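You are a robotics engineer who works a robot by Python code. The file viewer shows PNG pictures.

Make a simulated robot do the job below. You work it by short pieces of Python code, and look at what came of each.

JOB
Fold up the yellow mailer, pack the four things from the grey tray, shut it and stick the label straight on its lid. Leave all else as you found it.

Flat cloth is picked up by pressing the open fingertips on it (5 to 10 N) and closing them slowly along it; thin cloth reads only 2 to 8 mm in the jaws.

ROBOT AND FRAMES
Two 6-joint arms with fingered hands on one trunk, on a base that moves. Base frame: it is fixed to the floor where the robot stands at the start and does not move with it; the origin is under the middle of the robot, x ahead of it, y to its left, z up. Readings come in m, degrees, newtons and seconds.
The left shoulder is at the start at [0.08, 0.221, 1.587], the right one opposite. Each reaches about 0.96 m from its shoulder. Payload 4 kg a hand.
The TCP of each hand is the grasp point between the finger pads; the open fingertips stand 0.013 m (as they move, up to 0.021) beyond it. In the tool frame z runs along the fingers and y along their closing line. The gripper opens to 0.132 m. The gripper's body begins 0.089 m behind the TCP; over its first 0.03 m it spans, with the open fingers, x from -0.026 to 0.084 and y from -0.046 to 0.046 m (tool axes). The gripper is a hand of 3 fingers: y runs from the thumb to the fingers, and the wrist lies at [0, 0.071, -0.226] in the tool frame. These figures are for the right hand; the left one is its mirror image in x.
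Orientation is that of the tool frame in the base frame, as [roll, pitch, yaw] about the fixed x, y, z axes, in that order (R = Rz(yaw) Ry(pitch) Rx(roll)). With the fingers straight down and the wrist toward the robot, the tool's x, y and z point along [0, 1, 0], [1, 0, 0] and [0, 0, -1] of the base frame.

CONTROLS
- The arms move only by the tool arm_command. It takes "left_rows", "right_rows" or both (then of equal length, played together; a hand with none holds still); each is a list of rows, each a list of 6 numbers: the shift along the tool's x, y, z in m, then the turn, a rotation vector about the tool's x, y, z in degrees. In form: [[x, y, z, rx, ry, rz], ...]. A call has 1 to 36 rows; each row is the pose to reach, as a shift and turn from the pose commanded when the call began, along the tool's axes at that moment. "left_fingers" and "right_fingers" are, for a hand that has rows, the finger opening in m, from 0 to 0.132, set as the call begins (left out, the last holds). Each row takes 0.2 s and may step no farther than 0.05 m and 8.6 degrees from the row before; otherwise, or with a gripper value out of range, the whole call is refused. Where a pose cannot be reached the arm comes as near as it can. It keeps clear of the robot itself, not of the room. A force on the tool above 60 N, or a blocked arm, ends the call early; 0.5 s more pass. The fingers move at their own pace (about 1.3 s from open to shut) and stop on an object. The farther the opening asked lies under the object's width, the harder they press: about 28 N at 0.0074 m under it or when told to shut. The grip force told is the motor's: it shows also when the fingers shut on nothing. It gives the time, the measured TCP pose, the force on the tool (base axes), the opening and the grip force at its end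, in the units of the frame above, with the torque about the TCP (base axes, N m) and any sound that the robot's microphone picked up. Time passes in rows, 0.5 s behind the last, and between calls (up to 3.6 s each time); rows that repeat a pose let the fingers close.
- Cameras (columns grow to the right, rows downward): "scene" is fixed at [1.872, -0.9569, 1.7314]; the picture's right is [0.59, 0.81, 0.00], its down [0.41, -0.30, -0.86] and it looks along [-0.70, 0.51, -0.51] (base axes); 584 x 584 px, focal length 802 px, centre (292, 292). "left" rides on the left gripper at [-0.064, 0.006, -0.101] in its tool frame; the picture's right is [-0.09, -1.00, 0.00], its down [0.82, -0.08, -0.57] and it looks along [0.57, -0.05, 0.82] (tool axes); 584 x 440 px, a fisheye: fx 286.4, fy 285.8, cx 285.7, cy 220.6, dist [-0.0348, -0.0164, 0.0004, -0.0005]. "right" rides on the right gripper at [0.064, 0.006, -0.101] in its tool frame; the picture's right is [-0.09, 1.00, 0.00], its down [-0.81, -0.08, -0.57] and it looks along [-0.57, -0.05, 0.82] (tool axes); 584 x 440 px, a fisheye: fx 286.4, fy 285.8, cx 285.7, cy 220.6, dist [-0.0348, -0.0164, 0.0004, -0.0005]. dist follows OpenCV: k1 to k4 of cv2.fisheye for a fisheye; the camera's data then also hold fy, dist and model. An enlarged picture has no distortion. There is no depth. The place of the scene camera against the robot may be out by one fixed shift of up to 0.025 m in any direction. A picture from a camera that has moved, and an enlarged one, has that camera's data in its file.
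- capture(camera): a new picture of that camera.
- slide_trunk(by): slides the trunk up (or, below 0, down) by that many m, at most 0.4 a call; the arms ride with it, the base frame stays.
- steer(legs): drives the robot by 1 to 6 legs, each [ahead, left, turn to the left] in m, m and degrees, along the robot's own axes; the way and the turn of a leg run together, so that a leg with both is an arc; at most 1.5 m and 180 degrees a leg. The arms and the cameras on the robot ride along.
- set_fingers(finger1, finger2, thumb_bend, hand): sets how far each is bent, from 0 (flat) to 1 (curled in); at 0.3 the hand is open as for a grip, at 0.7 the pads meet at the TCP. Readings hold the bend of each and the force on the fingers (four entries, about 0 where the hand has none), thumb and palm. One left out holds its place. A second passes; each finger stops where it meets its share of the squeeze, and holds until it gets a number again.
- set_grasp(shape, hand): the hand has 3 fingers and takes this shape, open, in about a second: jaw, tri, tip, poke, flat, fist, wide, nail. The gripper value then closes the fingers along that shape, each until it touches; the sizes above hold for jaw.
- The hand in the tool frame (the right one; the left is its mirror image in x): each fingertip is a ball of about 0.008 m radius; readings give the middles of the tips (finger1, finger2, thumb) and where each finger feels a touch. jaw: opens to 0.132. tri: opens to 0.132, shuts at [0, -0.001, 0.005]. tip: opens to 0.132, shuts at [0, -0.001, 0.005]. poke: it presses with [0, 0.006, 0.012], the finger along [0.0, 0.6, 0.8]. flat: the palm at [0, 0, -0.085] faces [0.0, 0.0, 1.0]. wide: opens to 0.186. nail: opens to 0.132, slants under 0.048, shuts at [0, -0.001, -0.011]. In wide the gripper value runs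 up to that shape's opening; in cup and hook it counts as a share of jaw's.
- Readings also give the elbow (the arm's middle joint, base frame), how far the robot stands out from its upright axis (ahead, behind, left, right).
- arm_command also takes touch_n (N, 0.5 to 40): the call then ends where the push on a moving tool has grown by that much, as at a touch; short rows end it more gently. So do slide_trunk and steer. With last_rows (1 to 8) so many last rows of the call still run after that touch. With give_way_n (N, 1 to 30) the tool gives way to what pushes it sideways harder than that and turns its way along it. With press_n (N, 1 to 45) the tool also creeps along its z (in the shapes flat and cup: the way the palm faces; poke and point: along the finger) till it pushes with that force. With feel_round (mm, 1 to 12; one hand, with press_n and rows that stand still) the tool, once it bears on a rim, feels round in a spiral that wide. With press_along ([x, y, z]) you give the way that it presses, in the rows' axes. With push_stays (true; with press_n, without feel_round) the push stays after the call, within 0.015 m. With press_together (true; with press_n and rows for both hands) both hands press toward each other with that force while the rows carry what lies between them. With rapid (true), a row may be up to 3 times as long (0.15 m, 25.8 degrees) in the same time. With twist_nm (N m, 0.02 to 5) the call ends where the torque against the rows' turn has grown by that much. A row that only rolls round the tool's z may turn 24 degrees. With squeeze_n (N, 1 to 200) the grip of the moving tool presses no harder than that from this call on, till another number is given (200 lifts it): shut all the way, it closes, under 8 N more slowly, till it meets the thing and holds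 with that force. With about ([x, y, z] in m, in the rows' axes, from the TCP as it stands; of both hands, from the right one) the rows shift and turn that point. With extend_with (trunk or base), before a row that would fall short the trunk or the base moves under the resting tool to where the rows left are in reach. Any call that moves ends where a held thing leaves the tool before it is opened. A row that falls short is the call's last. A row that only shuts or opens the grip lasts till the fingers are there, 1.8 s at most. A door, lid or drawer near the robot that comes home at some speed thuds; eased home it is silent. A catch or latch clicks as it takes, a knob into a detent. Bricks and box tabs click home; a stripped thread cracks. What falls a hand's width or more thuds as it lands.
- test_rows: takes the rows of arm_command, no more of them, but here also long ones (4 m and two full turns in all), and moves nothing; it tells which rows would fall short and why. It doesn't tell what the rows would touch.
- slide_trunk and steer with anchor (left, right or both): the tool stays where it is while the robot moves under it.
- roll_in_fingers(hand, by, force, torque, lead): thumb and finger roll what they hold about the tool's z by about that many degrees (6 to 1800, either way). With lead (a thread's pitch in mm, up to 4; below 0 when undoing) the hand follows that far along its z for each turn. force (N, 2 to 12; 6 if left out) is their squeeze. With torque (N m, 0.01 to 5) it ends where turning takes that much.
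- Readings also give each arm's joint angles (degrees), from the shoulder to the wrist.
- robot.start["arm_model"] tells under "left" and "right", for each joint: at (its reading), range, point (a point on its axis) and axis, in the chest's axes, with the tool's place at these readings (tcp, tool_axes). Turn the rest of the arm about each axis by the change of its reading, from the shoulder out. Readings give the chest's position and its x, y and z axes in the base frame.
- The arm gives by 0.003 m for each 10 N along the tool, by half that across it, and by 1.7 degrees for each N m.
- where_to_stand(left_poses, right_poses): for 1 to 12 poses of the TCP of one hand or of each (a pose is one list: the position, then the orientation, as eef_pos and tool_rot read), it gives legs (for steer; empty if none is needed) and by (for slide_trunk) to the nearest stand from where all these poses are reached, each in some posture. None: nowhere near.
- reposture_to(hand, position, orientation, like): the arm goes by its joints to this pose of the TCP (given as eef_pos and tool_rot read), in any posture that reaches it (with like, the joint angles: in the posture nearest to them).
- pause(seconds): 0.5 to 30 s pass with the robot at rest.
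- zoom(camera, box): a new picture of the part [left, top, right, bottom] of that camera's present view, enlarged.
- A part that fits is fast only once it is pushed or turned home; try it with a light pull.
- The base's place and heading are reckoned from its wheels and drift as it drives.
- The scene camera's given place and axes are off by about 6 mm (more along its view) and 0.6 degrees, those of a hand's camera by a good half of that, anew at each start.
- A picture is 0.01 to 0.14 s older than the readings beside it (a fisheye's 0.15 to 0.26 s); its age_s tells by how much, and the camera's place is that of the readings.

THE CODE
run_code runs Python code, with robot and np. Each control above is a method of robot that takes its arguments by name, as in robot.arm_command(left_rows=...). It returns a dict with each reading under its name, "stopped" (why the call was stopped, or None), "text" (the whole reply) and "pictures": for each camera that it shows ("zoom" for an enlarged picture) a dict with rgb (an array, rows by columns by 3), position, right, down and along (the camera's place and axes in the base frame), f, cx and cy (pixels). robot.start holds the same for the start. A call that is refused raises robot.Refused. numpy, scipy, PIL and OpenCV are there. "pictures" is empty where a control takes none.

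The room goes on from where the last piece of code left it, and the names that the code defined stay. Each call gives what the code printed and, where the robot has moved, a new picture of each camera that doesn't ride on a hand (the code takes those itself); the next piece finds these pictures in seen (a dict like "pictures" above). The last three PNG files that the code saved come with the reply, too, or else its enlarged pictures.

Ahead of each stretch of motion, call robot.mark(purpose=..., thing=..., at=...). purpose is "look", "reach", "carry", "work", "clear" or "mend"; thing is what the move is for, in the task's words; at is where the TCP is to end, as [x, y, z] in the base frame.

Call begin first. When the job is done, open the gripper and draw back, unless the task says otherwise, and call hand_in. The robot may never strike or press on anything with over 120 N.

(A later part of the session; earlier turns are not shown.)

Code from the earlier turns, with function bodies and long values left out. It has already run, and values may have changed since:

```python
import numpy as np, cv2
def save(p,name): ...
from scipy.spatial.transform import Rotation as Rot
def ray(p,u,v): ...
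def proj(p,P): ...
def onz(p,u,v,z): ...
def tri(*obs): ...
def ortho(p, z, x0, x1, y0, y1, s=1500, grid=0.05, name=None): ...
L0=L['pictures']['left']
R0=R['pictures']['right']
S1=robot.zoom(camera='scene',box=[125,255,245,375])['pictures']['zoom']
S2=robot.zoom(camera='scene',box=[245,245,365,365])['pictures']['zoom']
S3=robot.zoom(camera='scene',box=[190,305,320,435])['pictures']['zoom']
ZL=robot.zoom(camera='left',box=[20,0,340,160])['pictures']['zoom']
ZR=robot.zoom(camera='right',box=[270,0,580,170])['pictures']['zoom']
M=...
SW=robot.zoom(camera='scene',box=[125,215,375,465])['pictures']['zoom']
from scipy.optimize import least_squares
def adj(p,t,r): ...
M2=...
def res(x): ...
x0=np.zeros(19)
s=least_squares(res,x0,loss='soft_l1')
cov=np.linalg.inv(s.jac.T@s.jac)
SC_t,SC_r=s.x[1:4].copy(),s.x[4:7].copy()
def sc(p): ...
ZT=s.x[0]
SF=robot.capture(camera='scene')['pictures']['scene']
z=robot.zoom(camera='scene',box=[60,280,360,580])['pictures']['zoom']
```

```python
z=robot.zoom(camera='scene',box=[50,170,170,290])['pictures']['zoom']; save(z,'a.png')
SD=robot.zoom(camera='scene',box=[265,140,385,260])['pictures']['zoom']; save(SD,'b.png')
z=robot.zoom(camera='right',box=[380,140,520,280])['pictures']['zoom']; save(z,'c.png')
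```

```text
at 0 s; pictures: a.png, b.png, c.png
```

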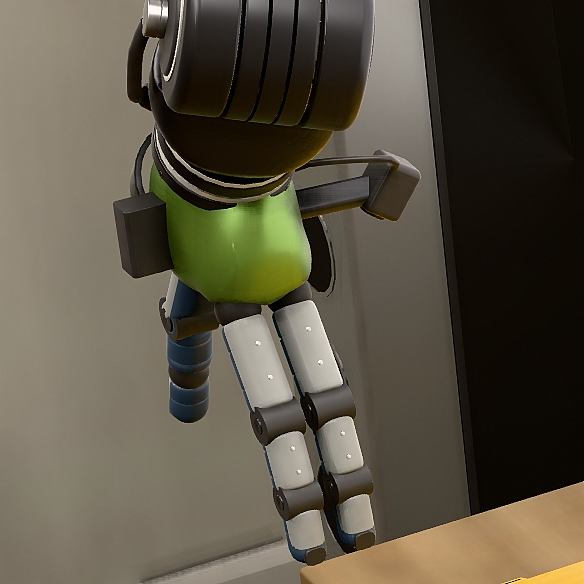

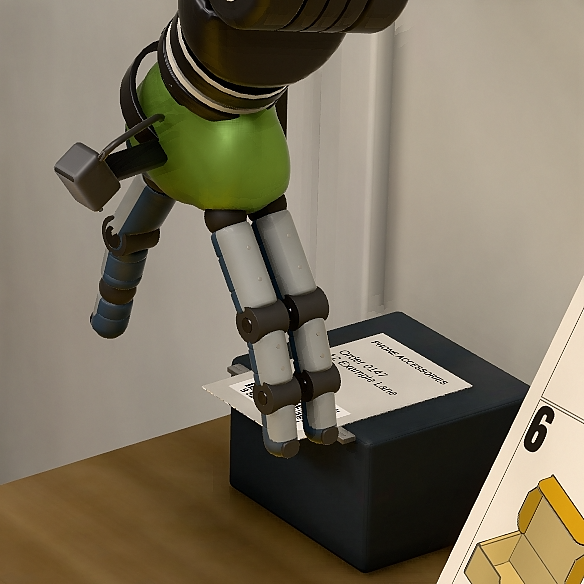

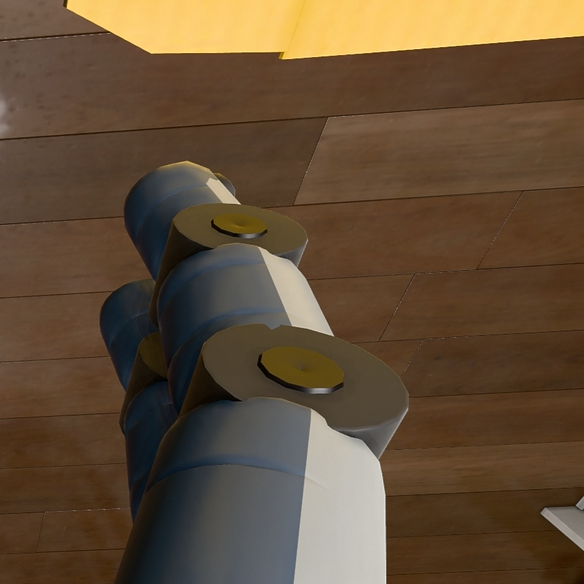

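```python
AM=robot.start['arm_model']
def rv(a,deg): 
    a=np.asarray(a,float); return Rot.from_rotvec(a/np.linalg.norm(a)*np.radians(deg)).as_matrix()
def fk(h,q,allpts=False):
    m=AM[h]; R=np.eye(3); t=np.zeros(3); pts=[]
    for i in range(7):
        p=np.array(m['point'][i]); pts.append(R@p+t)
        a=np.array(m['axis'][i])
        if np.linalg.norm(a)<0.5: continue
        Ri=rv(a,q[i]-m['at'][i]); t=R@(p-Ri@p)+t; R=R@Ri
    T=np.array(m['tool_axes']).T
    out=(R@np.array(m['tcp'])+t, R@T)
    return out+(pts,) if allpts else out
def ik(h,P,Rw,chest,q0):
    cp,cR=chest; p=cR.T@(np.asarray(P)-cp); Rt=cR.T@Rw
    idx=[0,1,3,4,5,6]
    def f(x):
        q=np.zeros(7); q[idx]=x; a,b=fk(h,q)
        return np.r_[(a-p)*100,Rot.from_matrix(b@Rt.T).as_rotvec()*20]
    s=least_squares(f,np.array(q0,float)[idx],x_scale=10); q=np.zeros(7); q[idx]=s.x
    rg=np.array(AM[h]['range']); mg=np.minimum(q-rg[:,0],rg[:,1]-q)[idx].min()
    return q,np.linalg.norm(s.fun[:3])/100,mg
UX,VY,WZ=np.eye(3)
def ori(h,psi,out=0,near=0,B=np.eye(3)):
    # robot faces +y. psi 0: finger side toward robot; 90: finger side outward. out: wrist leans outward, near: wrist leans to the robot
    sg=1 if h=='right' else -1
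    R=np.array([[1,0,0],[0,-1,0],[0,0,-1.]]).T
    R=rv(WZ,sg*psi)@R
    R=rv(VY,sg*out)@R
    R=rv(UX,near)@R
    return B@R
C=np.array([0.688,-0.255,0.80])
keys=[('left',C+[-0.05,0,0.013],ori('left',30,15)),
('right',C+[0.05,-0.11,0],ori('right',0,0,25)),
('right',C+[0.05,-0.03,0.06],ori('right',0,0,10)),
('right',C+[0.14,0.2,0.01],ori('right',90,20)),
('right',C+[0.09,0.12,0.05],ori('right',90,55,-40)),
('right',C+[0.22,0,0.01],ori('right',80,20)),
('right',C+[0.08,-0.01,0.02],ori('right',80,0)),
('right',C+[0.08,-0.01,0.14],ori('right',80,0)),
('left',C+[-0.22,0,0.01],ori('left',80,20)),
('right',np.array([1.05,0.025,0.81]),ori('right',0)),
('right',np.array([1.05,-0.13,0.81]),ori('right',0)),
('right',np.array([1.0,-0.22,0.81]),ori('right',0)),
('right',C+[0.0,0.06,0.25],ori('right',0)),
('left',np.array([0.5,0.15,0.88]),ori('left',0,0,80)),
]
q0={'left':AM['left']['at'],'right':AM['right']['at']}
for X0,Y0,H in[(0.72,-0.74,1.40),(0.72,-0.74,1.3),(0.72,-0.80,1.35)]:
    print(X0,Y0,H)
    ch=(np.array([X0,Y0,H]),rv(WZ,90))
    for h,P,Rw in keys:
        seed=[0,10,0,80,0,-70,0] 
        best=None
        for sd in ([0,10,0,80,0,-70,150],[0,10,0,80,0,-70,-150],[0,10,0,80,40,-80,80],[0,10,0,80,-40,-80,-80]):
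            q,e,mg=ik(h,P,Rw,ch,sd)
            if q[5]<0 and(best is None or (e<0.002 and mg>best[2])): best=(q,e,mg)
        print(h,P,None if best is None else (np.round(best[0]),round(best[1],3),round(best[2])))
for uv in[(152,523),(139,401),(134,371),(129,337)]:
    o,d=ray(sc(SF),*uv); print(o+d*(0.38-o[0])/d[0])
```

```text
0.72 -0.74 1.4
left [ 0.638 -0.255  0.813] (array([ -8.,  -5.,   0., 101.,  31., -57., 155.]), np.float64(0.0), 17)
right [ 0.738 -0.365  0.8  ] (array([ -55.,  -20.,    0.,  106.,  -62.,  -57., -102.]), np.float64(0.0), 41)
right [ 0.738 -0.285  0.86 ] (array([ -37.,   -6.,    0.,  110.,  -31.,  -64., -140.]), np.float64(0.0), 32)
right [ 0.828 -0.055  0.81 ] (array([  3.,  51.,   0.,  12.,  62., -78.,  64.]), np.float64(0.005), 10)
right [ 0.778 -0.135  0.85 ] (array([  6.,  44.,   0.,  12.,  91., -89.,  94.]), np.float64(0.017), 10)
right [ 0.908 -0.255  0.81 ] (array([ 16.,   5.,   0.,  86.,  60., -98.,  91.]), np.float64(0.0), 17)
right [ 0.768 -0.265  0.82 ] (array([-15.,   3.,   0.,  96.,  36., -82., 115.]), np.float64(0.0), 33)
right [ 0.768 -0.265  0.94 ] (array([-15.,   7.,   0., 112.,  36., -98., 127.]), np.float64(0.0), 17)
left [ 0.468 -0.255  0.81 ] (array([  24.,    8.,    0.,   82.,   59., -104.,   86.]), np.float64(0.0), 11)
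right [1.05  0.025 0.81 ] (array([ 10.,  54.,   0.,  12.,  15., -26., 159.]), np.float64(0.004), 10)
right [ 1.05 -0.13  0.81] (array([ 13.,  15.,   0.,  79.,  10., -55., 164.]), np.float64(0.0), 8)
right [ 1.   -0.22  0.81] (array([  9.,  -1.,   0.,  99.,   7., -59., 169.]), np.float64(0.0), 3)
right [ 0.688 -0.195  1.05 ] (array([ -32.,   25.,    0.,  107.,  -20.,  -96., -156.]), np.float64(0.0), 16)
left [0.5  0.15 0.88] (array([ -0.,  43.,   0.,  12., 180., -55.,  -0.]), np.float64(0.049), -16)
0.72 -0.74 1.3
left [ 0.638 -0.255  0.813] (array([ -8.,  -3.,   0., 115.,  27., -72., 164.]), np.float64(0.0), 8)
right [ 0.738 -0.365  0.8  ] (array([ -55.,  -21.,    0.,  123.,  -55.,  -66., -118.]), np.float64(0.0), 24)
right [ 0.738 -0.285  0.86 ] (array([ -37.,   -2.,    0.,  123.,  -28.,  -79., -149.]), np.float64(0.0), 23)
right [ 0.828 -0.055  0.81 ] (array([  3.,  39.,   0.,  50.,  60., -93.,  88.]), np.float64(0.0), 22)
right [ 0.778 -0.135  0.85 ] (array([  6.,  37.,   0.,  39.,  93., -94., 116.]), np.float64(0.0), 21)
right [ 0.908 -0.255  0.81 ] (array([  16.,    6.,    0.,  102.,   63., -106.,  105.]), np.float64(0.0), 9)
right [ 0.768 -0.265  0.82 ] (array([-15.,   6.,   0., 110.,  36., -95., 125.]), np.float64(0.0), 20)
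right [ 0.768 -0.265  0.94 ] (array([ -15.,   15.,    0.,  121.,   39., -111.,  137.]), np.float64(0.0), 4)
left [ 0.468 -0.255  0.81 ] (array([  24.,    9.,    0.,   98.,   63., -112.,  101.]), np.float64(0.0), 3)
right [1.05  0.025 0.81 ] (array([ 10.,  43.,   0.,  50.,   8., -54., 167.]), np.float64(0.0), 5)
right [ 1.05 -0.13  0.81] (array([ 13.,  16.,   0.,  94.,   9., -71., 167.]), np.float64(0.0), 5)
right [ 1.   -0.22  0.81] (array([  9.,   2.,   0., 113.,   6., -75., 171.]), np.float64(0.0), 1)
right [ 0.688 -0.195  1.05 ] (array([ -32.,   35.,    0.,  110.,  -21., -109., -161.]), np.float64(0.0), 6)
left [0.5  0.15 0.88] (array([ -0.,  47.,   0.,  12., 180., -59.,  -0.]), np.float64(0.008), -16)
0.72 -0.8 1.35
left [ 0.638 -0.255  0.813] (array([ -7.,   5.,   0.,  98.,  29., -64., 158.]), np.float64(0.0), 14)
right [ 0.738 -0.365  0.8  ] (array([ -45.,  -15.,    0.,  111.,  -53.,  -54., -119.]), np.float64(0.0), 36)
right [ 0.738 -0.285  0.86 ] (array([ -31.,    3.,    0.,  109.,  -25.,  -68., -149.]), np.float64(0.0), 23)
right [ 0.828 -0.055  0.81 ] (array([  2.,  56.,   0.,  12.,  61., -76.,  68.]), np.float64(0.017), 10)
right [ 0.778 -0.135  0.85 ] (array([  6.,  49.,   0.,  12.,  91., -87.,  99.]), np.float64(0.024), 10)
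right [ 0.908 -0.255  0.81 ] (array([ 14.,  14.,   0.,  83.,  60., -99.,  97.]), np.float64(0.0), 16)
right [ 0.768 -0.265  0.82 ] (array([-13.,  12.,   0.,  93.,  36., -88., 117.]), np.float64(0.0), 27)
right [ 0.768 -0.265  0.94 ] (array([ -13.,   18.,    0.,  106.,   37., -103.,  128.]), np.float64(0.0), 12)
left [ 0.468 -0.255  0.81 ] (array([  21.,   17.,    0.,   79.,   60., -104.,   92.]), np.float64(0.0), 11)
right [1.05  0.025 0.81 ] (array([  9.,  58.,   0.,  12.,  13., -27., 162.]), np.float64(0.021), 10)
right [ 1.05 -0.13  0.81] (array([ 12.,  25.,   0.,  73.,   9., -59., 166.]), np.float64(0.0), 6)
right [ 1.   -0.22  0.81] (array([  8.,   9.,   0.,  95.,   6., -65., 172.]), np.float64(0.0), 0)
right [ 0.688 -0.195  1.05 ] (array([ -29.,   35.,    0.,   98.,  -18.,  -97., -159.]), np.float64(0.0), 13)
left [0.5  0.15 0.88] (array([ -0.,  49.,   0.,  12., 180., -48.,  -0.]), np.float64(0.063), -16)
[ 0.38   -0.3256  0.0248]
[ 0.38   -0.3229  0.4555]
[ 0.38   -0.3271  0.5509]
[ 0.38   -0.3298  0.6528]
at 0 s; pictures: none, as the robot has not moved
```

```python
keys=[('left',C+[-0.03,-0.02,0.013],ori('left',-60,30,20)),
('left',C+[-0.06,0.012,0.013],ori('left',-80,28,8)),
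('right',C+[0.125,0.18,0.025],ori('right',-90,45)),
('right',C+[0.11,0.12,0.09],ori('right',-45,45)),
('right',C+[0.11,0.0,0.1],ori('right',-15,50)),
('right',C+[0.06,-0.125,0.0],ori('right',-30,20,35)),
('right',C+[0.06,-0.05,0.05],ori('right',-30,20,25)),
('right',C+[0.15,0.08,0.04],ori('right',-70,45)),
('right',C+[0.22,0,0.02],ori('right',-90,40)),
('right',C+[0.08,0,0.14],ori('right',-90,20,8)),
('right',C+[0.1,0,0.03],ori('right',-90,0,8)),
('left',C+[-0.22,0,0.02],ori('left',-90,40)),
('left',C+[-0.08,0,0.14],ori('left',-90,20,8)),
('right',np.array([1.05,0.025,0.81]),ori('right',0)),
('right',np.array([1.05,0.025,0.81]),ori('right',-90)),
('right',np.array([1.05,-0.13,0.81]),ori('right',-90)),
('right',np.array([1.0,-0.22,0.81]),ori('right',-90)),
('right',C+[0.0,0.01,0.02],ori('right',0)),
('right',C+[0.03,0.06,0.25],ori('right',-10,20)),
('left',np.array([0.5,0.15,0.88]),rv(WZ,-25)@ori('left',0,0,80)),
('left',np.array([0.5,0.15,0.88]),rv(WZ,25)@ori('left',0,0,80)),
('left',np.array([0.5,0.15,0.88]),ori('left',0,0,80)),
('left',C+[0,-0.05,0.08],ori('left',0,0,80)),
]
for X0,Y0,H in[(0.72,-0.76,1.42),(0.72,-0.72,1.45),(0.72,-0.76,1.35)]:
    print(X0,Y0,H)
    ch=(np.array([X0,Y0,H]),rv(WZ,90))
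    for h,P,Rw in keys:
        q,e,mg=ik(h,P,Rw,ch,[0,10,0,80,-40,-70,-100])
        print(h,P,np.round(q),round(e,3),round(mg))
```

```text
0.72 -0.76 1.42
left [ 0.658 -0.275  0.813] [-19. -10.   0. 101. -20. -57. -89.] 0.0 46
left [ 0.628 -0.243  0.813] [-12.   4.   0.  91. -14. -83. -85.] 0.0 32
right [ 0.813 -0.075  0.825] [ -2.  52.   0.  12.   6. -64. -91.] 0.0 10
right [ 0.798 -0.135  0.89 ] [  -2.   18.    0.   79.   13.  -70. -123.] 0.0 45
right [ 0.798 -0.255  0.9  ] [   3.   -3.    0.  102.   36.  -60. -157.] 0.0 15
right [ 0.748 -0.38   0.8  ] [-50. -26.   0. 102. -74. -50. -55.] 0.0 40
right [ 0.748 -0.305  0.85 ] [-33. -17.   0. 109. -42. -48. -94.] 0.0 38
right [ 0.838 -0.175  0.84 ] [   1.   16.    0.   76.    7.  -80. -107.] 0.0 35
right [ 0.908 -0.255  0.82 ] [  8.   8.   0.  86.   0. -94. -98.] 0.0 21
right [ 0.768 -0.255  0.94 ] [ -22.   10.    0.  106.  -24. -114.  -77.] 0.0 1
right [ 0.788 -0.255  0.83 ] [ -29.   11.    0.   84.  -40. -107.  -66.] 0.0 8
left [ 0.468 -0.255  0.82 ] [  16.   10.    0.   83.   -0.  -93. -106.] 0.0 22
left [ 0.608 -0.255  0.94 ] [ -14.    7.    0.  109.  -23. -112.  -84.] 0.0 3
right [1.05  0.025 0.81 ] [  10.   52.    0.   12.   16.  -21. -203.] 0.022 -31
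right [1.05  0.025 0.81 ] [  4.  54.   0.  12. -45. -59. -71.] 0.047 10
right [ 1.05 -0.13  0.81] [  4.  30.   0.  53. -40. -82. -89.] 0.0 33
right [ 1.   -0.22  0.81] [ -1.  13.   0.  79. -40. -92. -90.] 0.0 23
right [ 0.688 -0.245  0.82 ] [ -34.   10.    0.   84.  -24.  -62. -140.] 0.0 32
right [ 0.718 -0.195  1.05 ] [ -20.   19.    0.  110.   -4.  -89. -144.] 0.0 26
left [0.5  0.15 0.88] [   6.   44.    0.   12.  -28.   54. -156.] 0.078 10
left [0.5  0.15 0.88] [  -7.   44.    0.   12. -152.  -54.  -24.] 0.078 10
left [0.5  0.15 0.88] [  -0.   43.    0.   12. -180.  -51.   -0.] 0.07 -16
left [ 0.688 -0.305  0.88 ] [ -53.  -13.    0.   74. -135.  -77.  -46.] 0.0 29
0.72 -0.72 1.45
left [ 0.658 -0.275  0.813] [-21. -15.   0. 100. -24. -53. -84.] 0.0 47
left [ 0.628 -0.243  0.813] [-14.  -2.   0.  93. -15. -80. -83.] 0.0 35
right [ 0.813 -0.075  0.825] [ -2.  37.   0.  36.   5. -73. -90.] 0.0 34
right [ 0.798 -0.135  0.89 ] [  -2.   12.    0.   83.   13.  -67. -124.] 0.0 48
right [ 0.798 -0.255  0.9  ] [   3.   -9.    0.  103.   38.  -57. -161.] 0.0 11
right [ 0.748 -0.38   0.8  ] [-60. -27.   0.  98. -77. -58. -45.] 0.0 39
right [ 0.748 -0.305  0.85 ] [-38. -21.   0. 107. -50. -47. -83.] 0.0 40
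right [ 0.838 -0.175  0.84 ] [   1.   10.    0.   79.    7.  -77. -107.] 0.0 38
right [ 0.908 -0.255  0.82 ] [  9.   2.   0.  88.   0. -90. -99.] 0.0 25
right [ 0.768 -0.255  0.94 ] [ -24.    3.    0.  109.  -23. -112.  -73.] 0.0 3
right [ 0.788 -0.255  0.83 ] [ -32.    6.    0.   85.  -39. -106.  -61.] 0.0 9
left [ 0.468 -0.255  0.82 ] [  17.    4.    0.   85.   -0.  -90. -107.] 0.0 25
left [ 0.608 -0.255  0.94 ] [ -16.    0.    0.  113.  -23. -109.  -81.] 0.0 6
right [1.05  0.025 0.81 ] [  10.   49.    0.   12.   18.  -21. -205.] 0.011 -33
right [1.05  0.025 0.81 ] [  4.  51.   0.  12. -46. -59. -70.] 0.037 10
right [ 1.05 -0.13  0.81] [  4.  23.   0.  59. -40. -81. -88.] 0.0 34
right [ 1.   -0.22  0.81] [ -1.   7.   0.  81. -40. -90. -88.] 0.0 25
right [ 0.688 -0.245  0.82 ] [ -38.    5.    0.   85.  -27.  -60. -135.] 0.0 37
right [ 0.718 -0.195  1.05 ] [ -22.   12.    0.  115.   -5.  -86. -142.] 0.0 29
left [0.5  0.15 0.88] [   7.   41.    0.   12.  -29.   58. -157.] 0.07 10
left [0.5  0.15 0.88] [  -7.   41.    0.   12. -151.  -58.  -24.] 0.07 10
left [0.5  0.15 0.88] [  -0.   40.    0.   12. -180.  -55.   -0.] 0.061 -16
left [ 0.688 -0.305  0.88 ] [ -61.  -12.    0.   67. -130.  -87.  -46.] 0.0 28
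0.72 -0.76 1.35
left [ 0.658 -0.275  0.813] [-19. -10.   0. 113. -18. -68. -94.] 0.0 34
left [ 0.628 -0.243  0.813] [-12.   4.   0. 102. -14. -95. -88.] 0.0 20
right [ 0.813 -0.075  0.825] [ -2.  40.   0.  48.   5. -87. -89.] 0.0 28
right [ 0.798 -0.135  0.89 ] [  -2.   20.    0.   89.   12.  -81. -121.] 0.0 34
right [ 0.798 -0.255  0.9  ] [   3.   -2.    0.  112.   33.  -70. -150.] 0.0 22
right [ 0.748 -0.38   0.8  ] [-50. -29.   0. 116. -66. -54. -68.] 0.0 31
right [ 0.748 -0.305  0.85 ] [ -33.  -16.    0.  120.  -36.  -57. -103.] 0.0 27
right [ 0.838 -0.175  0.84 ] [   1.   17.    0.   87.    7.  -91. -105.] 0.0 24
right [ 0.908 -0.255  0.82 ] [   8.    8.    0.   97.    0. -105.  -98.] 0.0 10
right [ 0.768 -0.255  0.94 ] [ -22.   15.    0.  112.  -26. -125.  -82.] 0.0 -10
right [ 0.788 -0.255  0.83 ] [ -29.   12.    0.   94.  -43. -115.  -74.] 0.0 0
left [ 0.468 -0.255  0.82 ] [  16.   10.    0.   94.   -0. -105. -106.] 0.0 10
left [ 0.608 -0.255  0.94 ] [ -14.   12.    0.  116.  -26. -123.  -90.] 0.0 -8
right [1.05  0.025 0.81 ] [  10.   57.    0.   15.   12.  -33. -197.] 0.0 -25
right [1.05  0.025 0.81 ] [  4.  59.   0.  12. -43. -66. -77.] 0.028 10
right [ 1.05 -0.13  0.81] [  4.  28.   0.  67. -40. -92. -97.] 0.0 23
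right [ 1.   -0.22  0.81] [  -1.   13.    0.   90.  -41. -101.  -98.] 0.0 14
right [ 0.688 -0.245  0.82 ] [ -34.   11.    0.   95.  -22.  -72. -145.] 0.0 27
right [ 0.718 -0.195  1.05 ] [ -20.   26.    0.  114.   -4.  -99. -145.] 0.0 16
left [0.5  0.15 0.88] [   7.   47.    0.   12.  -30.   57. -153.] 0.049 10
left [0.5  0.15 0.88] [  -7.   47.    0.   12. -150.  -57.  -27.] 0.049 10
left [0.5  0.15 0.88] [  -0.   46.    0.   12. -180.  -54.   -0.] 0.038 -16
left [ 0.688 -0.305  0.88 ] [ -53.  -18.    0.   92. -132.  -69.  -55.] 0.0 32
at 0 s; pictures: none, as the robot has not moved
```

```python
robot.mark(purpose='reach',thing='yellow mailer',at=[0.66,-0.16,0.94])
r=robot.steer(legs=[[0,-0.33,0],[0,-0.61,90],[0,-0.33,0]])
print(r['text'])
L1=robot.capture(camera='left')['pictures']['left']; R1=robot.capture(camera='right')['pictures']['right']
save(L1,'a.png'); save(R1,'b.png')
```

```text
clock: 8.8
left_eef_pos: [0.6727, -0.1577, 0.9381]
left_tool_rot: [-179.8, -0.1, 178.6]
left_wrist_force: [0.3, 0.7, -0.4]
left_ft_torque: [-0.02, 0.02, -0.02]
left_gripper_width: 0.1319
left_finger_force: 0.1
left_shape: jaw
left_bend: [0.3, 0.3, 0.3]
left_finger forces: [0.1, 0.0, 0.0, 0.0, 0.0, 0.0]
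left_fingertips: [[-0.012, 0.0747, 0.005], [0.0118, 0.0745, 0.0051], [-0.0007, -0.0745, 0.0043]]
left_joint angles: [-16.0, 39.2, 0.0, 30.5, 10.7, -108.3, 15.8]
left_elbow: [0.5863, -0.3818, 1.321]
right_eef_pos: [1.1212, -0.2963, 0.8971]
right_tool_rot: [-179.9, -0.2, 178.7]
right_wrist_force: [0.1, -1.3, 0.1]
right_ft_torque: [-0.01, 0.01, -0.02]
right_gripper_width: 0.1318
right_finger_force: 0.1
right_shape: jaw
right_bend: [0.3, 0.3, 0.3]
right_finger forces: [0.1, 0.0, 0.0, 0.0, 0.1, 0.1]
right_fingertips: [[0.0119, 0.0747, 0.005], [-0.012, 0.0742, 0.0048], [0.0007, -0.0743, 0.0037]]
right_joint angles: [21.6, 14.3, 0.0, 63.8, -15.1, -115.2, -23.4]
right_elbow: [0.9936, -0.5318, 1.2313]
trunk travel left (down, up): [-0.839, 0.001]
robot x, y, heading: [0.719, -0.7223, 88.7]
stands out: [0.697, 0.29, 0.306, 0.442]
chest position: [0.7226, -0.7189, 1.5877]
chest axes: [[0.0247, 0.9997, -0.0029], [-0.9997, 0.0247, 0.0019], [0.002, 0.0028, 1.0]]
cut short: leg 2
at 9 s; pictures: scene, a.png, b.png
```

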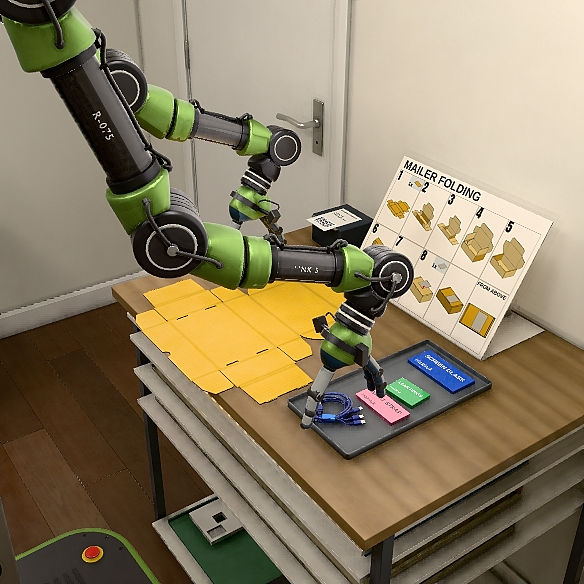

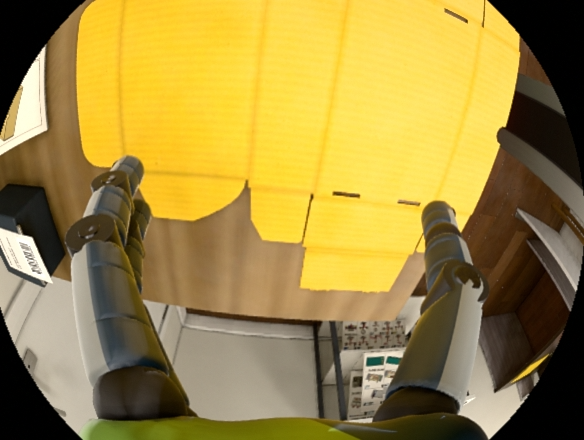

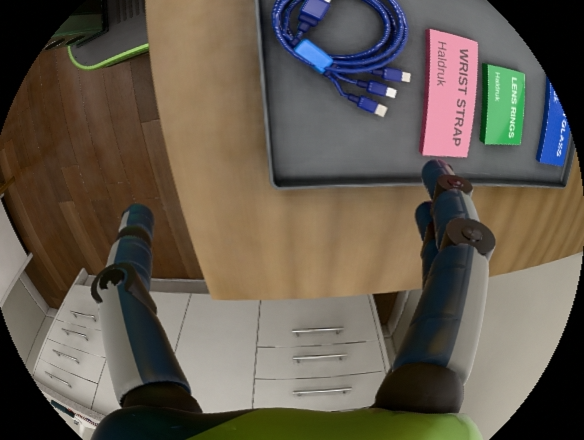

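```python
print(r['stopped'])
ortho(L1,0.80,0.38,0.98,-0.42,0.10,s=1800,name='a.png')
ortho(R1,0.81,0.90,1.2,-0.32,0.12,s=2000,name='b.png')
ZL1=robot.zoom(camera='left',box=[200,100,440,320])['pictures']['zoom']; save(ZL1,'c.png')
```

```text
None
at 9 s; pictures: a.png, b.png, c.png
```

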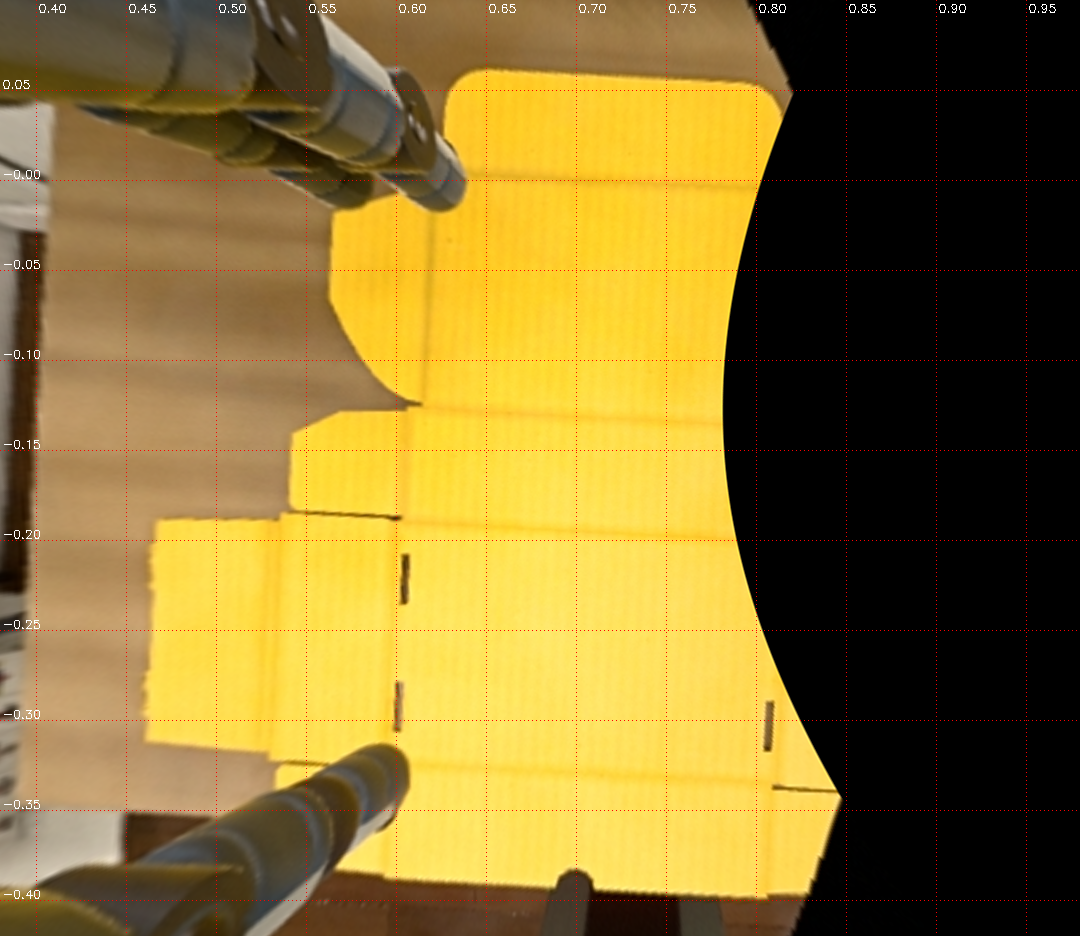

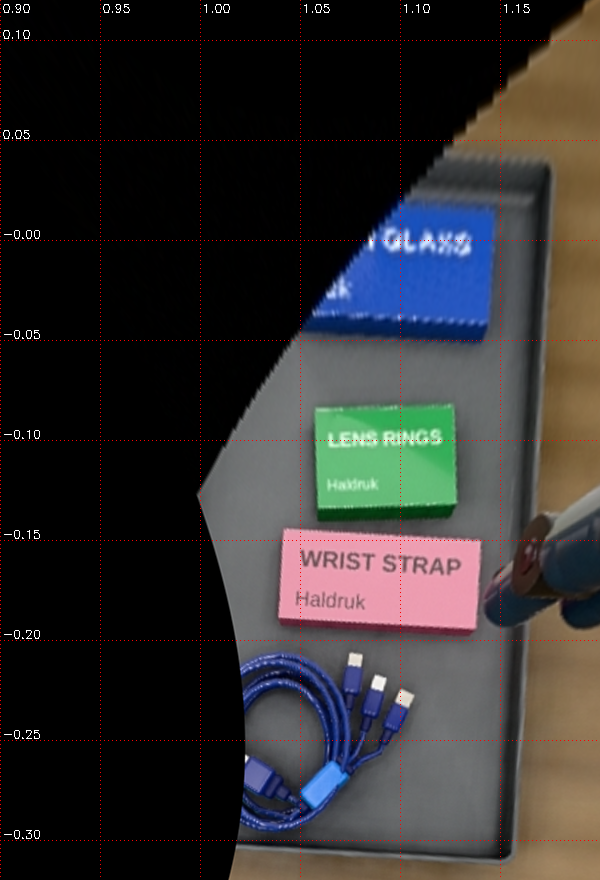

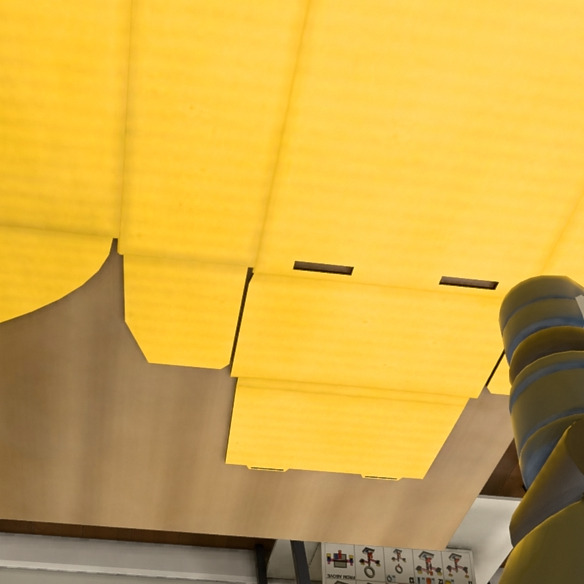

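```python
C_old=np.array([0.6879,-0.2545,0.80]); yaw_old=-0.74
C=np.array([0.7061,-0.2625,0.801]); yaw=-3.06
B=rv(WZ,yaw)
def mkcam(p,Rm,t):
    q=dict(p); q['position']=Rm@np.array(p['position'])+t
    for k in('right','down','along'): q[k]=Rm@np.array(p[k])
    return q
D_R=rv(WZ,yaw-yaw_old); D_t=C-D_R@C_old
def sc2(p): return mkcam(sc(p),D_R,D_t)
def inbox(p): return mkcam(p,B.T,-B.T@C)
def W(p): return C+B@np.asarray(p,float)
def Bx(P): return B.T@(np.asarray(P,float)-C)
ortho(inbox(sc2(S1)),0,-0.26,0.04,-0.15,0.15,s=3500,grid=0.02,name='a.png')
ortho(inbox(sc2(S3)),0,-0.04,0.26,-0.15,0.15,s=3500,grid=0.02,name='b.png')
ortho(inbox(sc2(S2)),0,-0.18,0.18,0.04,0.34,s=3000,grid=0.02,name='c.png')
Sn=sc2(seen['scene'])
def pose(h,r=None):
    r=r or last
    return np.array(r[h+'_eef_pos']),Rot.from_euler('xyz',r[h+'_tool_rot'],degrees=True).as_matrix()
last=r
for h in('left','right'):
    P,Rm=pose(h); print(h,[proj(Sn,P+Rm@np.array(t)) for t in r[h+'_fingertips']])
```

```text
left [array([282.8907, 249.9482]), array([276.2795, 245.8829]), array([221.2116, 267.274 ])]
right [array([370.8865, 384.3074]), array([380.1004, 391.2219]), array([306.6686, 420.418 ])]
at 9 s; pictures: a.png, b.png, c.png
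```

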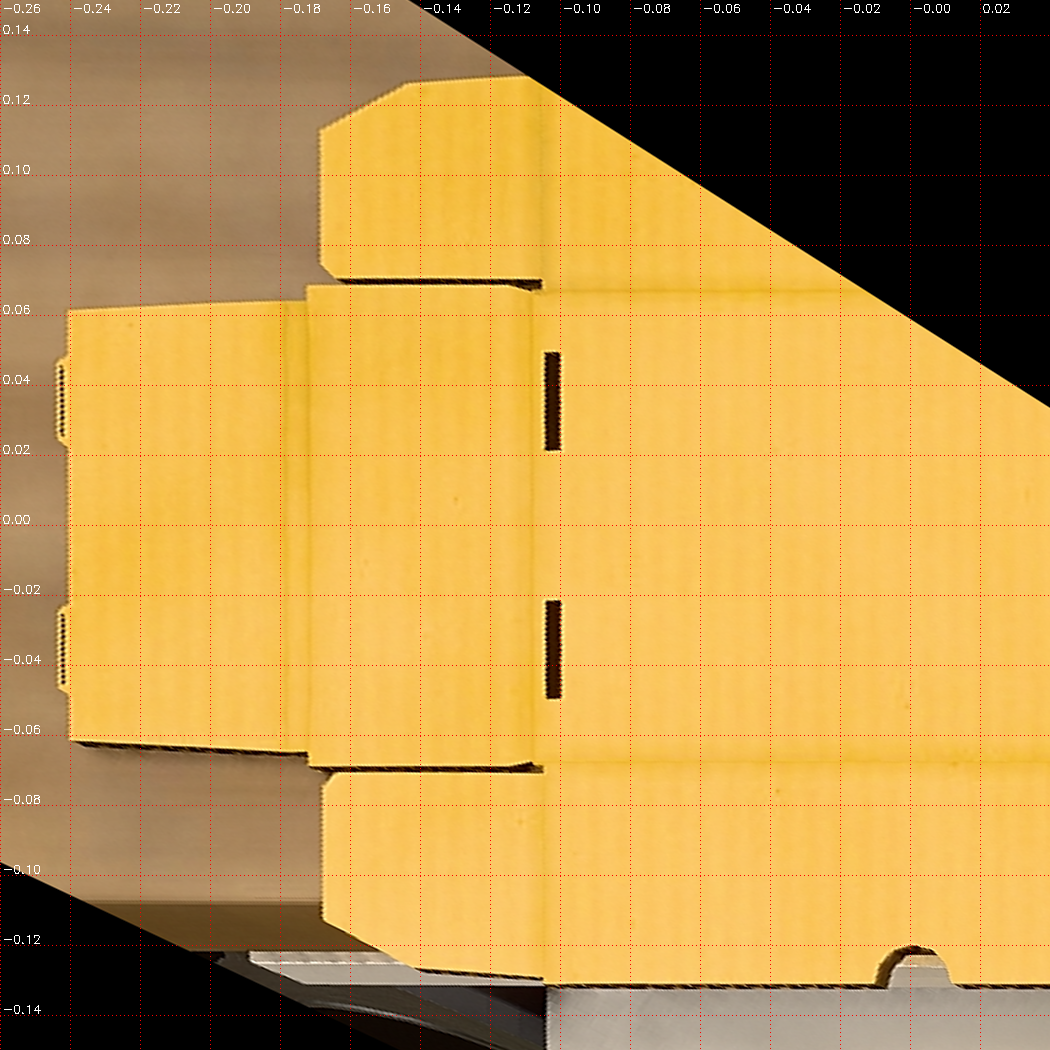

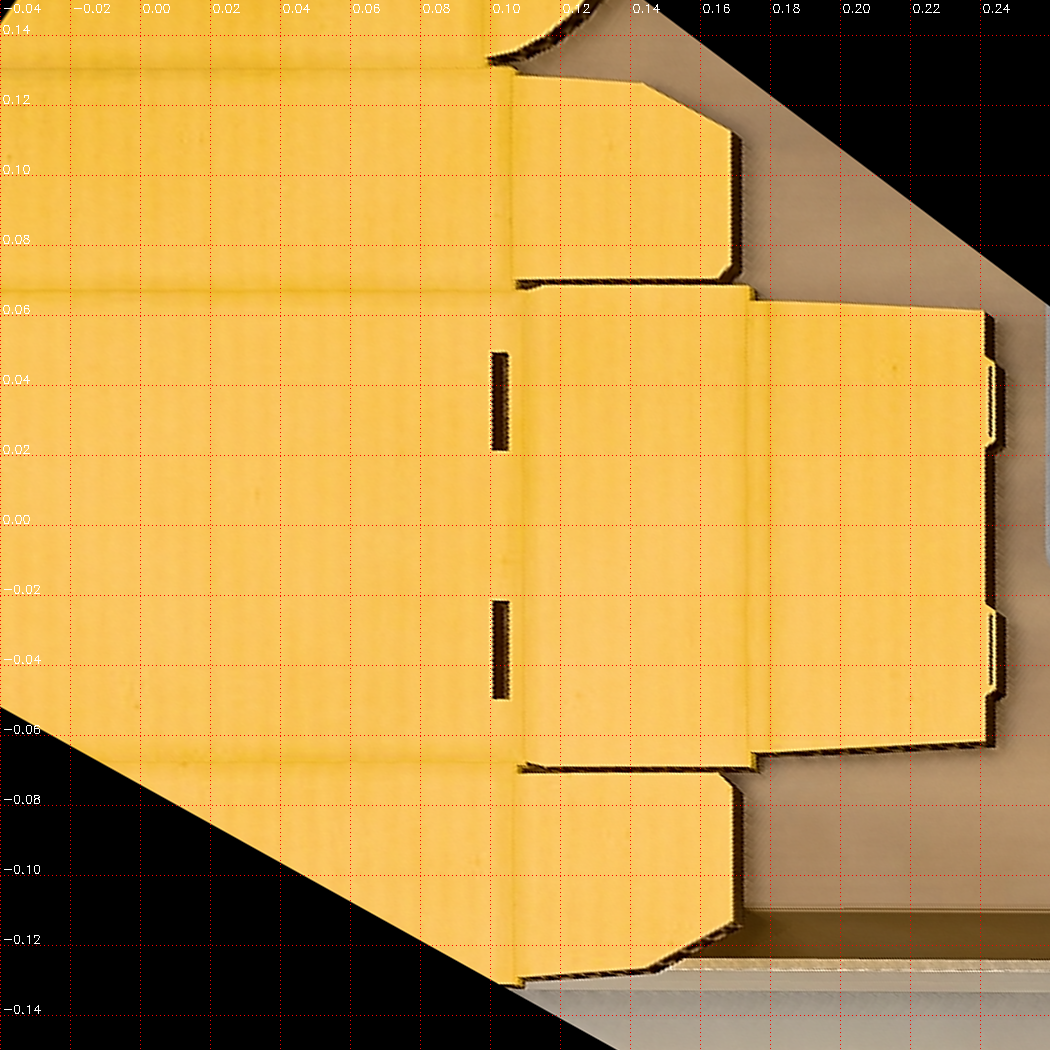

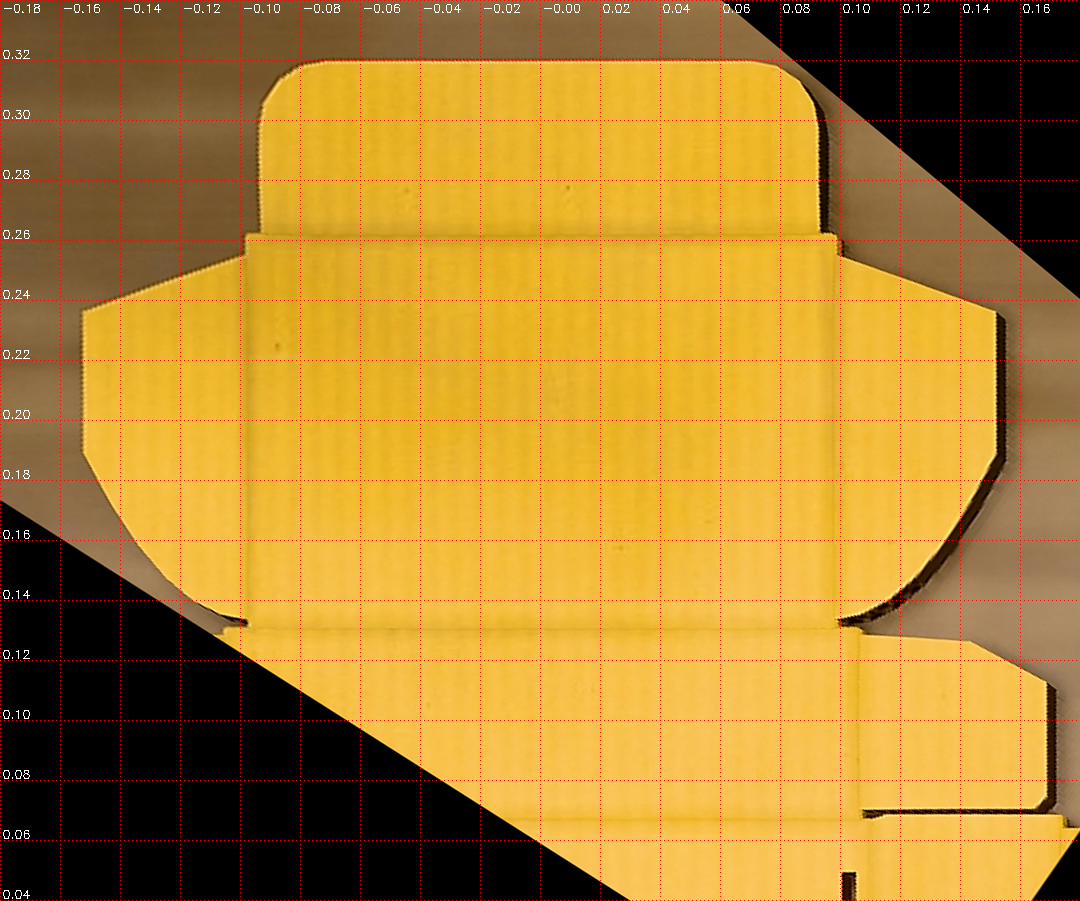

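```python
from scipy.spatial.transform import Slerp
from scipy.interpolate import PchipInterpolator
def O(h,psi,out=0,near=0): return ori(h,psi,out,near,B)
def ang(R1,R2): return np.degrees(Rot.from_matrix(R1.T@R2).magnitude())
def dense(start,wps,step,astep,smooth=True):
    Ps=[start[0]]+[np.asarray(w[0],float) for w in wps]; Rs=[start[1]]+[w[1] for w in wps]
    st=[ (w[2] if len(w)>2 else step) for w in wps]
    c=[0]
    for i in range(1,len(Ps)): c.append(c[-1]+max(np.linalg.norm(Ps[i]-Ps[i-1])/st[i-1],ang(Rs[i-1],Rs[i])/astep,1e-3))
    c=np.array(c); Ps=np.array(Ps)
    fp=PchipInterpolator(c,Ps) if smooth else (lambda s:np.stack([np.interp(s,c,Ps[:,k]) for k in range(3)],-1))
    fr=Slerp(c,Rot.from_matrix(np.array(Rs)))
    return c[-1],fp,fr
def cmdpose(h,comp=True):
    P,Rm=pose(h); F=np.array(last[h+'_wrist_force'])
    if comp and np.linalg.norm(F)>3:
        f=Rm.T@F; P=P-Rm@(f*np.array([0.00015,0.00015,0.0003]))
    return P,Rm
def plan(step=0.03,astep=7.5,smooth=True,n=None,**hands):
    D={h:dense(cmdpose(h),w,step,astep,smooth) for h,w in hands.items() if w}
    N=n or max(1,int(np.ceil(max(d[0] for d in D.values()))))
    while True:
        out={};ok=True
        for h,(T,fp,fr) in D.items():
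            s=np.linspace(0,T,N+1); s[-1]=T; Ps=fp(s); Rs=fr(np.clip(s,0,T)).as_matrix()
            if np.linalg.norm(np.diff(Ps,axis=0),axis=1).max()>0.047 or max(ang(Rs[i],Rs[i+1]) for i in range(N))>8.4: ok=False
            out[h]=list(zip(Ps[1:],Rs[1:]))
        if ok: return out
        N+=1
def torows(h,poses,base=None):
    P0,R0_=base or cmdpose(h)
    return [[float(x) for x in np.r_[R0_.T@(P-P0),np.degrees(Rot.from_matrix(R0_.T@Rm).as_rotvec())]] for P,Rm in poses]
def chest():
    return np.array(last['chest position']),np.array(last['chest axes']).T
def check(pl,dz=0):
    cp,cR=chest(); 
    for h,ps in pl.items():
        q=last[h+'_joint angles']; worst=(99,None); em=0
        for P,Rm in ps:
            q,e,mg=ik(h,P,Rm,(cp+[0,0,dz],cR),q); em=max(em,e)
            if mg<worst[0]: worst=(round(mg),np.round(q))
        print(h,'rows',len(ps),'err',round(em,4),'min margin',worst,'end',np.round(q))
    if len(ps)<=36 and dz==0: print(robot.test_rows(**{h+'_rows':torows(h,ps) for h,ps in pl.items()})['text'])
def brief(r,hs=('left','right')):
    for h in hs:
        P,Rm=pose(h,r)
        print(h,'tcp',Bx(P),'F',B.T@np.array(r[h+'_wrist_force']),'w',r[h+'_gripper_width'],'ff',r[h+'_finger forces'])
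    ex=[l for l in r['text'].split('\n') if not l.startswith(('left_','right_','trunk travel','robot x','stands out','chest','clock'))]
    print('t',r['clock'],'stopped',r['stopped'],ex)
def run(pl,show=True,**kw):
    global last
    N=len(next(iter(pl.values()))); i=0; base={h:None for h in pl}
    k=int(np.ceil(N/36)); sz=int(np.ceil(N/k))
    while i<N:
        a={h+'_rows':torows(h,ps[i:i+sz],base[h]) for h,ps in pl.items()}
        last=robot.arm_command(**a,**kw)
        i+=sz
        if last['stopped']: break
        base={h:ps[min(i,N)-1] for h,ps in pl.items()}
    if show: brief(last,list(pl))
    return last
def tips(h,r=None):
    r=r or last; P,Rm=pose(h,r); return np.array([Bx(P+Rm@np.array(t)) for t in r[h+'_fingertips']])
def cam(h,name=None,box=None):
    p=(robot.zoom(camera=h,box=box)['pictures']['zoom'] if box else robot.capture(camera=h)['pictures'][h])
    if h=='scene': p=sc2(p)
    if name: save(p,name)
    return p
pl=plan(left=[(W([-0.03,-0.02,0.137+0.045]),O('left',-60,30,20))],
        right=[(W([0.155,0.185,0.137+0.065]),O('right',-90,30))])
check(pl)
robot.mark(purpose='reach',thing='yellow mailer',at=list(W([0.155,0.185,0.065])))
last=robot.set_grasp(shape='nail',hand='right'); print(last['right_fingertips'],last['right_bend'])
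run(pl,left_fingers=0.0,right_fingers=0.044)
print(last['right_fingertips'],last['right_bend'],last['left_fingertips'],last['left_bend'])
cam('right','a.png');cam('left','b.png');
```

```text
left rows 18 err 0.0 min margin (1, array([ -21.,   23.,    0.,   61.,   -6., -114.,   -6.])) end [-22. -17.   0. 107. -22. -57. -87.]
right rows 18 err 0.0 min margin (1, array([  20.,   15.,    0.,   64.,  -15., -114.,  -27.])) end [ -4.  30.   0.  58. -10. -89. -85.]
every row is in reach
left fingertips at the last pose, as now bent (base frame): [[0.724, -0.338, 0.992], [0.735, -0.321, 1.005], [0.622, -0.232, 0.964]]
right fingertips at the last pose, as now bent (base frame): [[0.802, -0.095, 1.037], [0.803, -0.071, 1.037], [0.932, -0.09, 0.964]]
[[0.0119, 0.0747, 0.005], [-0.012, 0.0742, 0.0048], [0.0007, -0.0743, 0.0037]] [0.3, 0.3, 0.3]
left tcp [-0.0291 -0.023   0.1822] F [0.5511 0.9307 0.6   ] w 0.0 ff [0.0, 0.1, 0.0, 0.0, 0.1, 0.0]
right tcp [0.1541 0.1833 0.2025] F [-0.9468  0.8507  0.6   ] w 0.0438 ff [0.0, 0.0, 0.1, 0.0, 0.0, 0.1]
t 14.6 stopped None ["left joints allow a turn about the tool's z of: [40.0, -290.0]", "right joints allow a turn about the tool's z of: [60.0, -80.0]"]
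[[0.0132, 0.0299, -0.0116], [-0.0122, 0.0302, -0.0117], [-0.0002, -0.0303, -0.012]] [0.6, 0.6, 0.48] [[-0.0123, 0.0074, 0.006], [0.0124, 0.0085, 0.0059], [-0.0004, -0.0071, 0.0047]] [0.7, 0.7, 0.7]
at 15 s; pictures: scene, a.png, b.png
```

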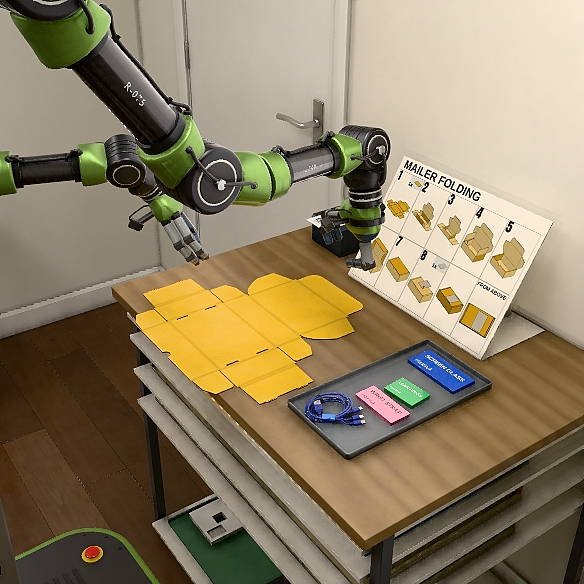

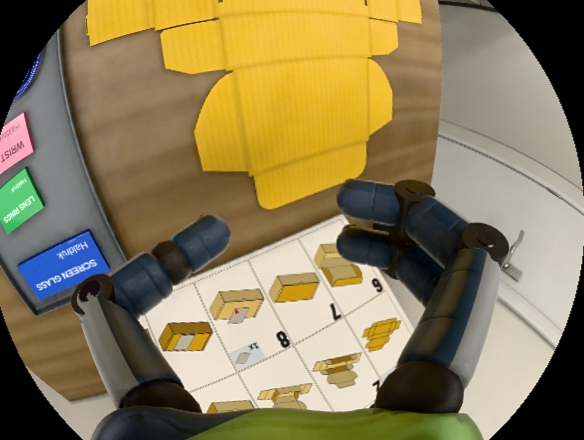

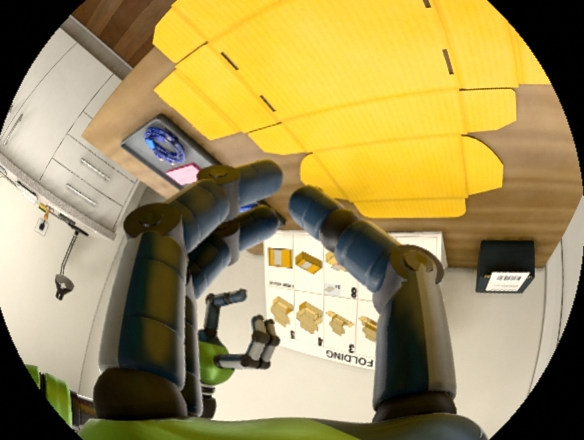

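```python
H1=cam('scene','a.png',[305,180,405,280])
H2=cam('left','b.png',[190,270,300,390])
H3=cam('right','c.png',[60,160,260,360])
P,Rm=pose('right')
for t in last['right_fingertips']:
    X=P+Rm@np.array(t); print(proj(H1,X),proj(H2,X),proj(H3,X))
def onplane(p,u,v,P0,n):
    o,d=ray(p,u,v); return o+d*((P0-o)@n)/(d@n)
Rn=cam('right')
for nm,uv in dict(tip=(212,233),dip=(172,260),pip=(95,297),base=(160,400)).items():
    print(nm,Rm.T@(onplane(Rn,*uv,P,Rm[:,0])-P))
for nm,uv in dict(tip=(355,196),dip=(413,203),pip=(478,250),base=(425,400)).items():
    print(nm,Rm.T@(onplane(Rn,*uv,P+Rm[:,0]*0.012,Rm[:,0])-P))
```

```text
[132.7278 346.4788] [359.9118 209.4297] [776.3252 121.2791]
[192.8073 326.0416] [407.2189 226.3836] [769.4997 218.2687]
[259.6714 476.3158] [305.8516 103.1396] [496.4495 196.9508]
tip [ 0.     -0.0305 -0.0109]
dip [-0.     -0.0436 -0.0262]
pip [ 0.     -0.0724 -0.0466]
base [ 0.     -0.0325 -0.0807]
tip [ 0.012   0.0258 -0.0109]
dip [ 0.012   0.0463 -0.0182]
pip [ 0.012   0.0591 -0.0465]
base [ 0.012   0.027  -0.0862]
at 15 s; pictures: a.png, b.png, c.png
```

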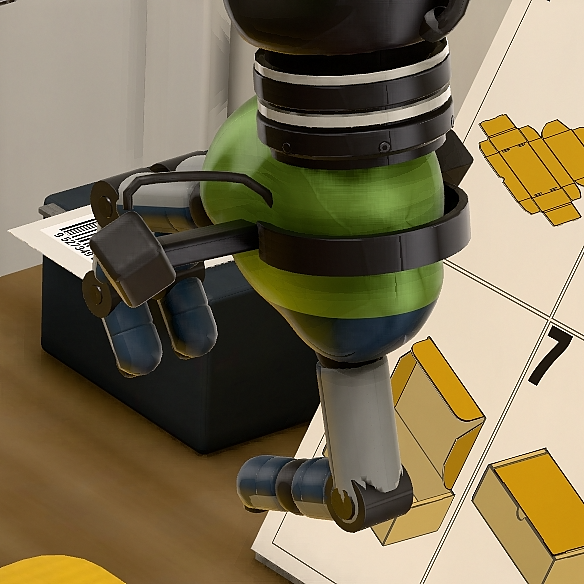

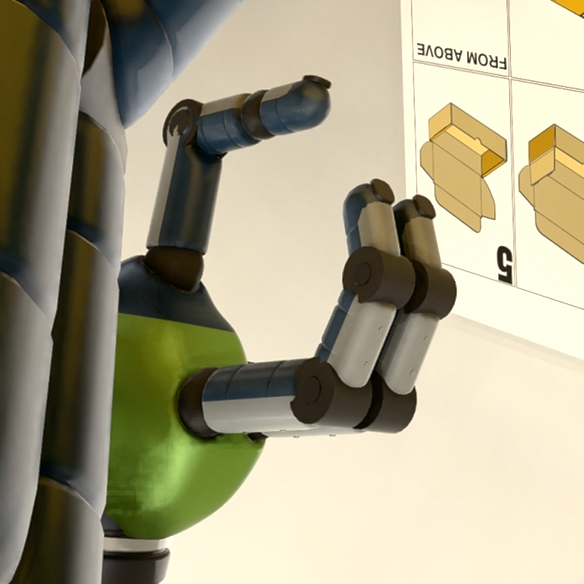

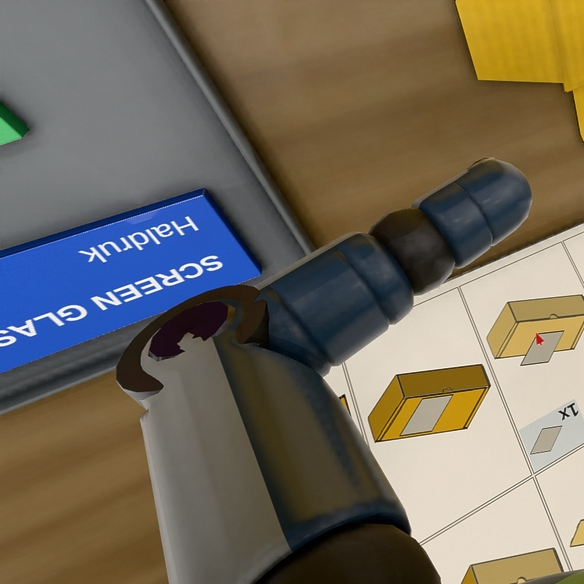

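```python
Ln=cam('left')
Xt=P+Rm@np.array(last['right_fingertips'][2]); u,v=proj(Ln,Xt); print(u,v)
H2=cam('left','a.png',[int(u-28),int(v-24),int(u+20),int(v+24)])
print('view dir in tool',Rm.T@(Xt-Ln['position'])/np.linalg.norm(Xt-Ln['position']),np.linalg.norm(Xt-Ln['position']),H2['f'])
for d in([0,0,0],[0,0.01,0],[0,0,0.01],[0.01,0,0]): print(d,proj(H2,Xt+Rm@np.array(d)))
H3=cam('right','b.png',[175,195,245,265])
for d in([0,0,0],[0,0.01,0],[0,0,0.01],[0.01,0,0]): print(d,proj(H3,Xt+Rm@np.array(d)))
H1=cam('scene','c.png',[338,248,382,292])
for d in([0,0,0],[0,0.01,0],[0,0,0.01],[0.01,0,0]): print(d,proj(H1,Xt+Rm@np.array(d)))
```

```text
240.7888635458715 295.7443167350101
view dir in tool [-0.7012 -0.6563 -0.2786] 0.40866088423369645 2178.6
[0, 0, 0] [338.6859 287.0721]
[0, 0.01, 0] [363.0334 322.9386]
[0, 0, 0.01] [374.6534 243.8159]
[0.01, 0, 0] [301.3513 271.0292]
[0, 0, 0] [323.1609 327.4685]
[0, 0.01, 0] [514.557  313.3858]
[0, 0, 0.01] [362.4228 215.9271]
[0.01, 0, 0] [273.3662 166.8186]
[0, 0, 0] [152.1635 179.9444]
[0, 0.01, 0] [116.0626 126.1327]
[0, 0, 0.01] [128.1403 219.0063]
[0.01, 0, 0] [ 97.8684 198.7874]
at 15 s; pictures: a.png, b.png, c.png
```

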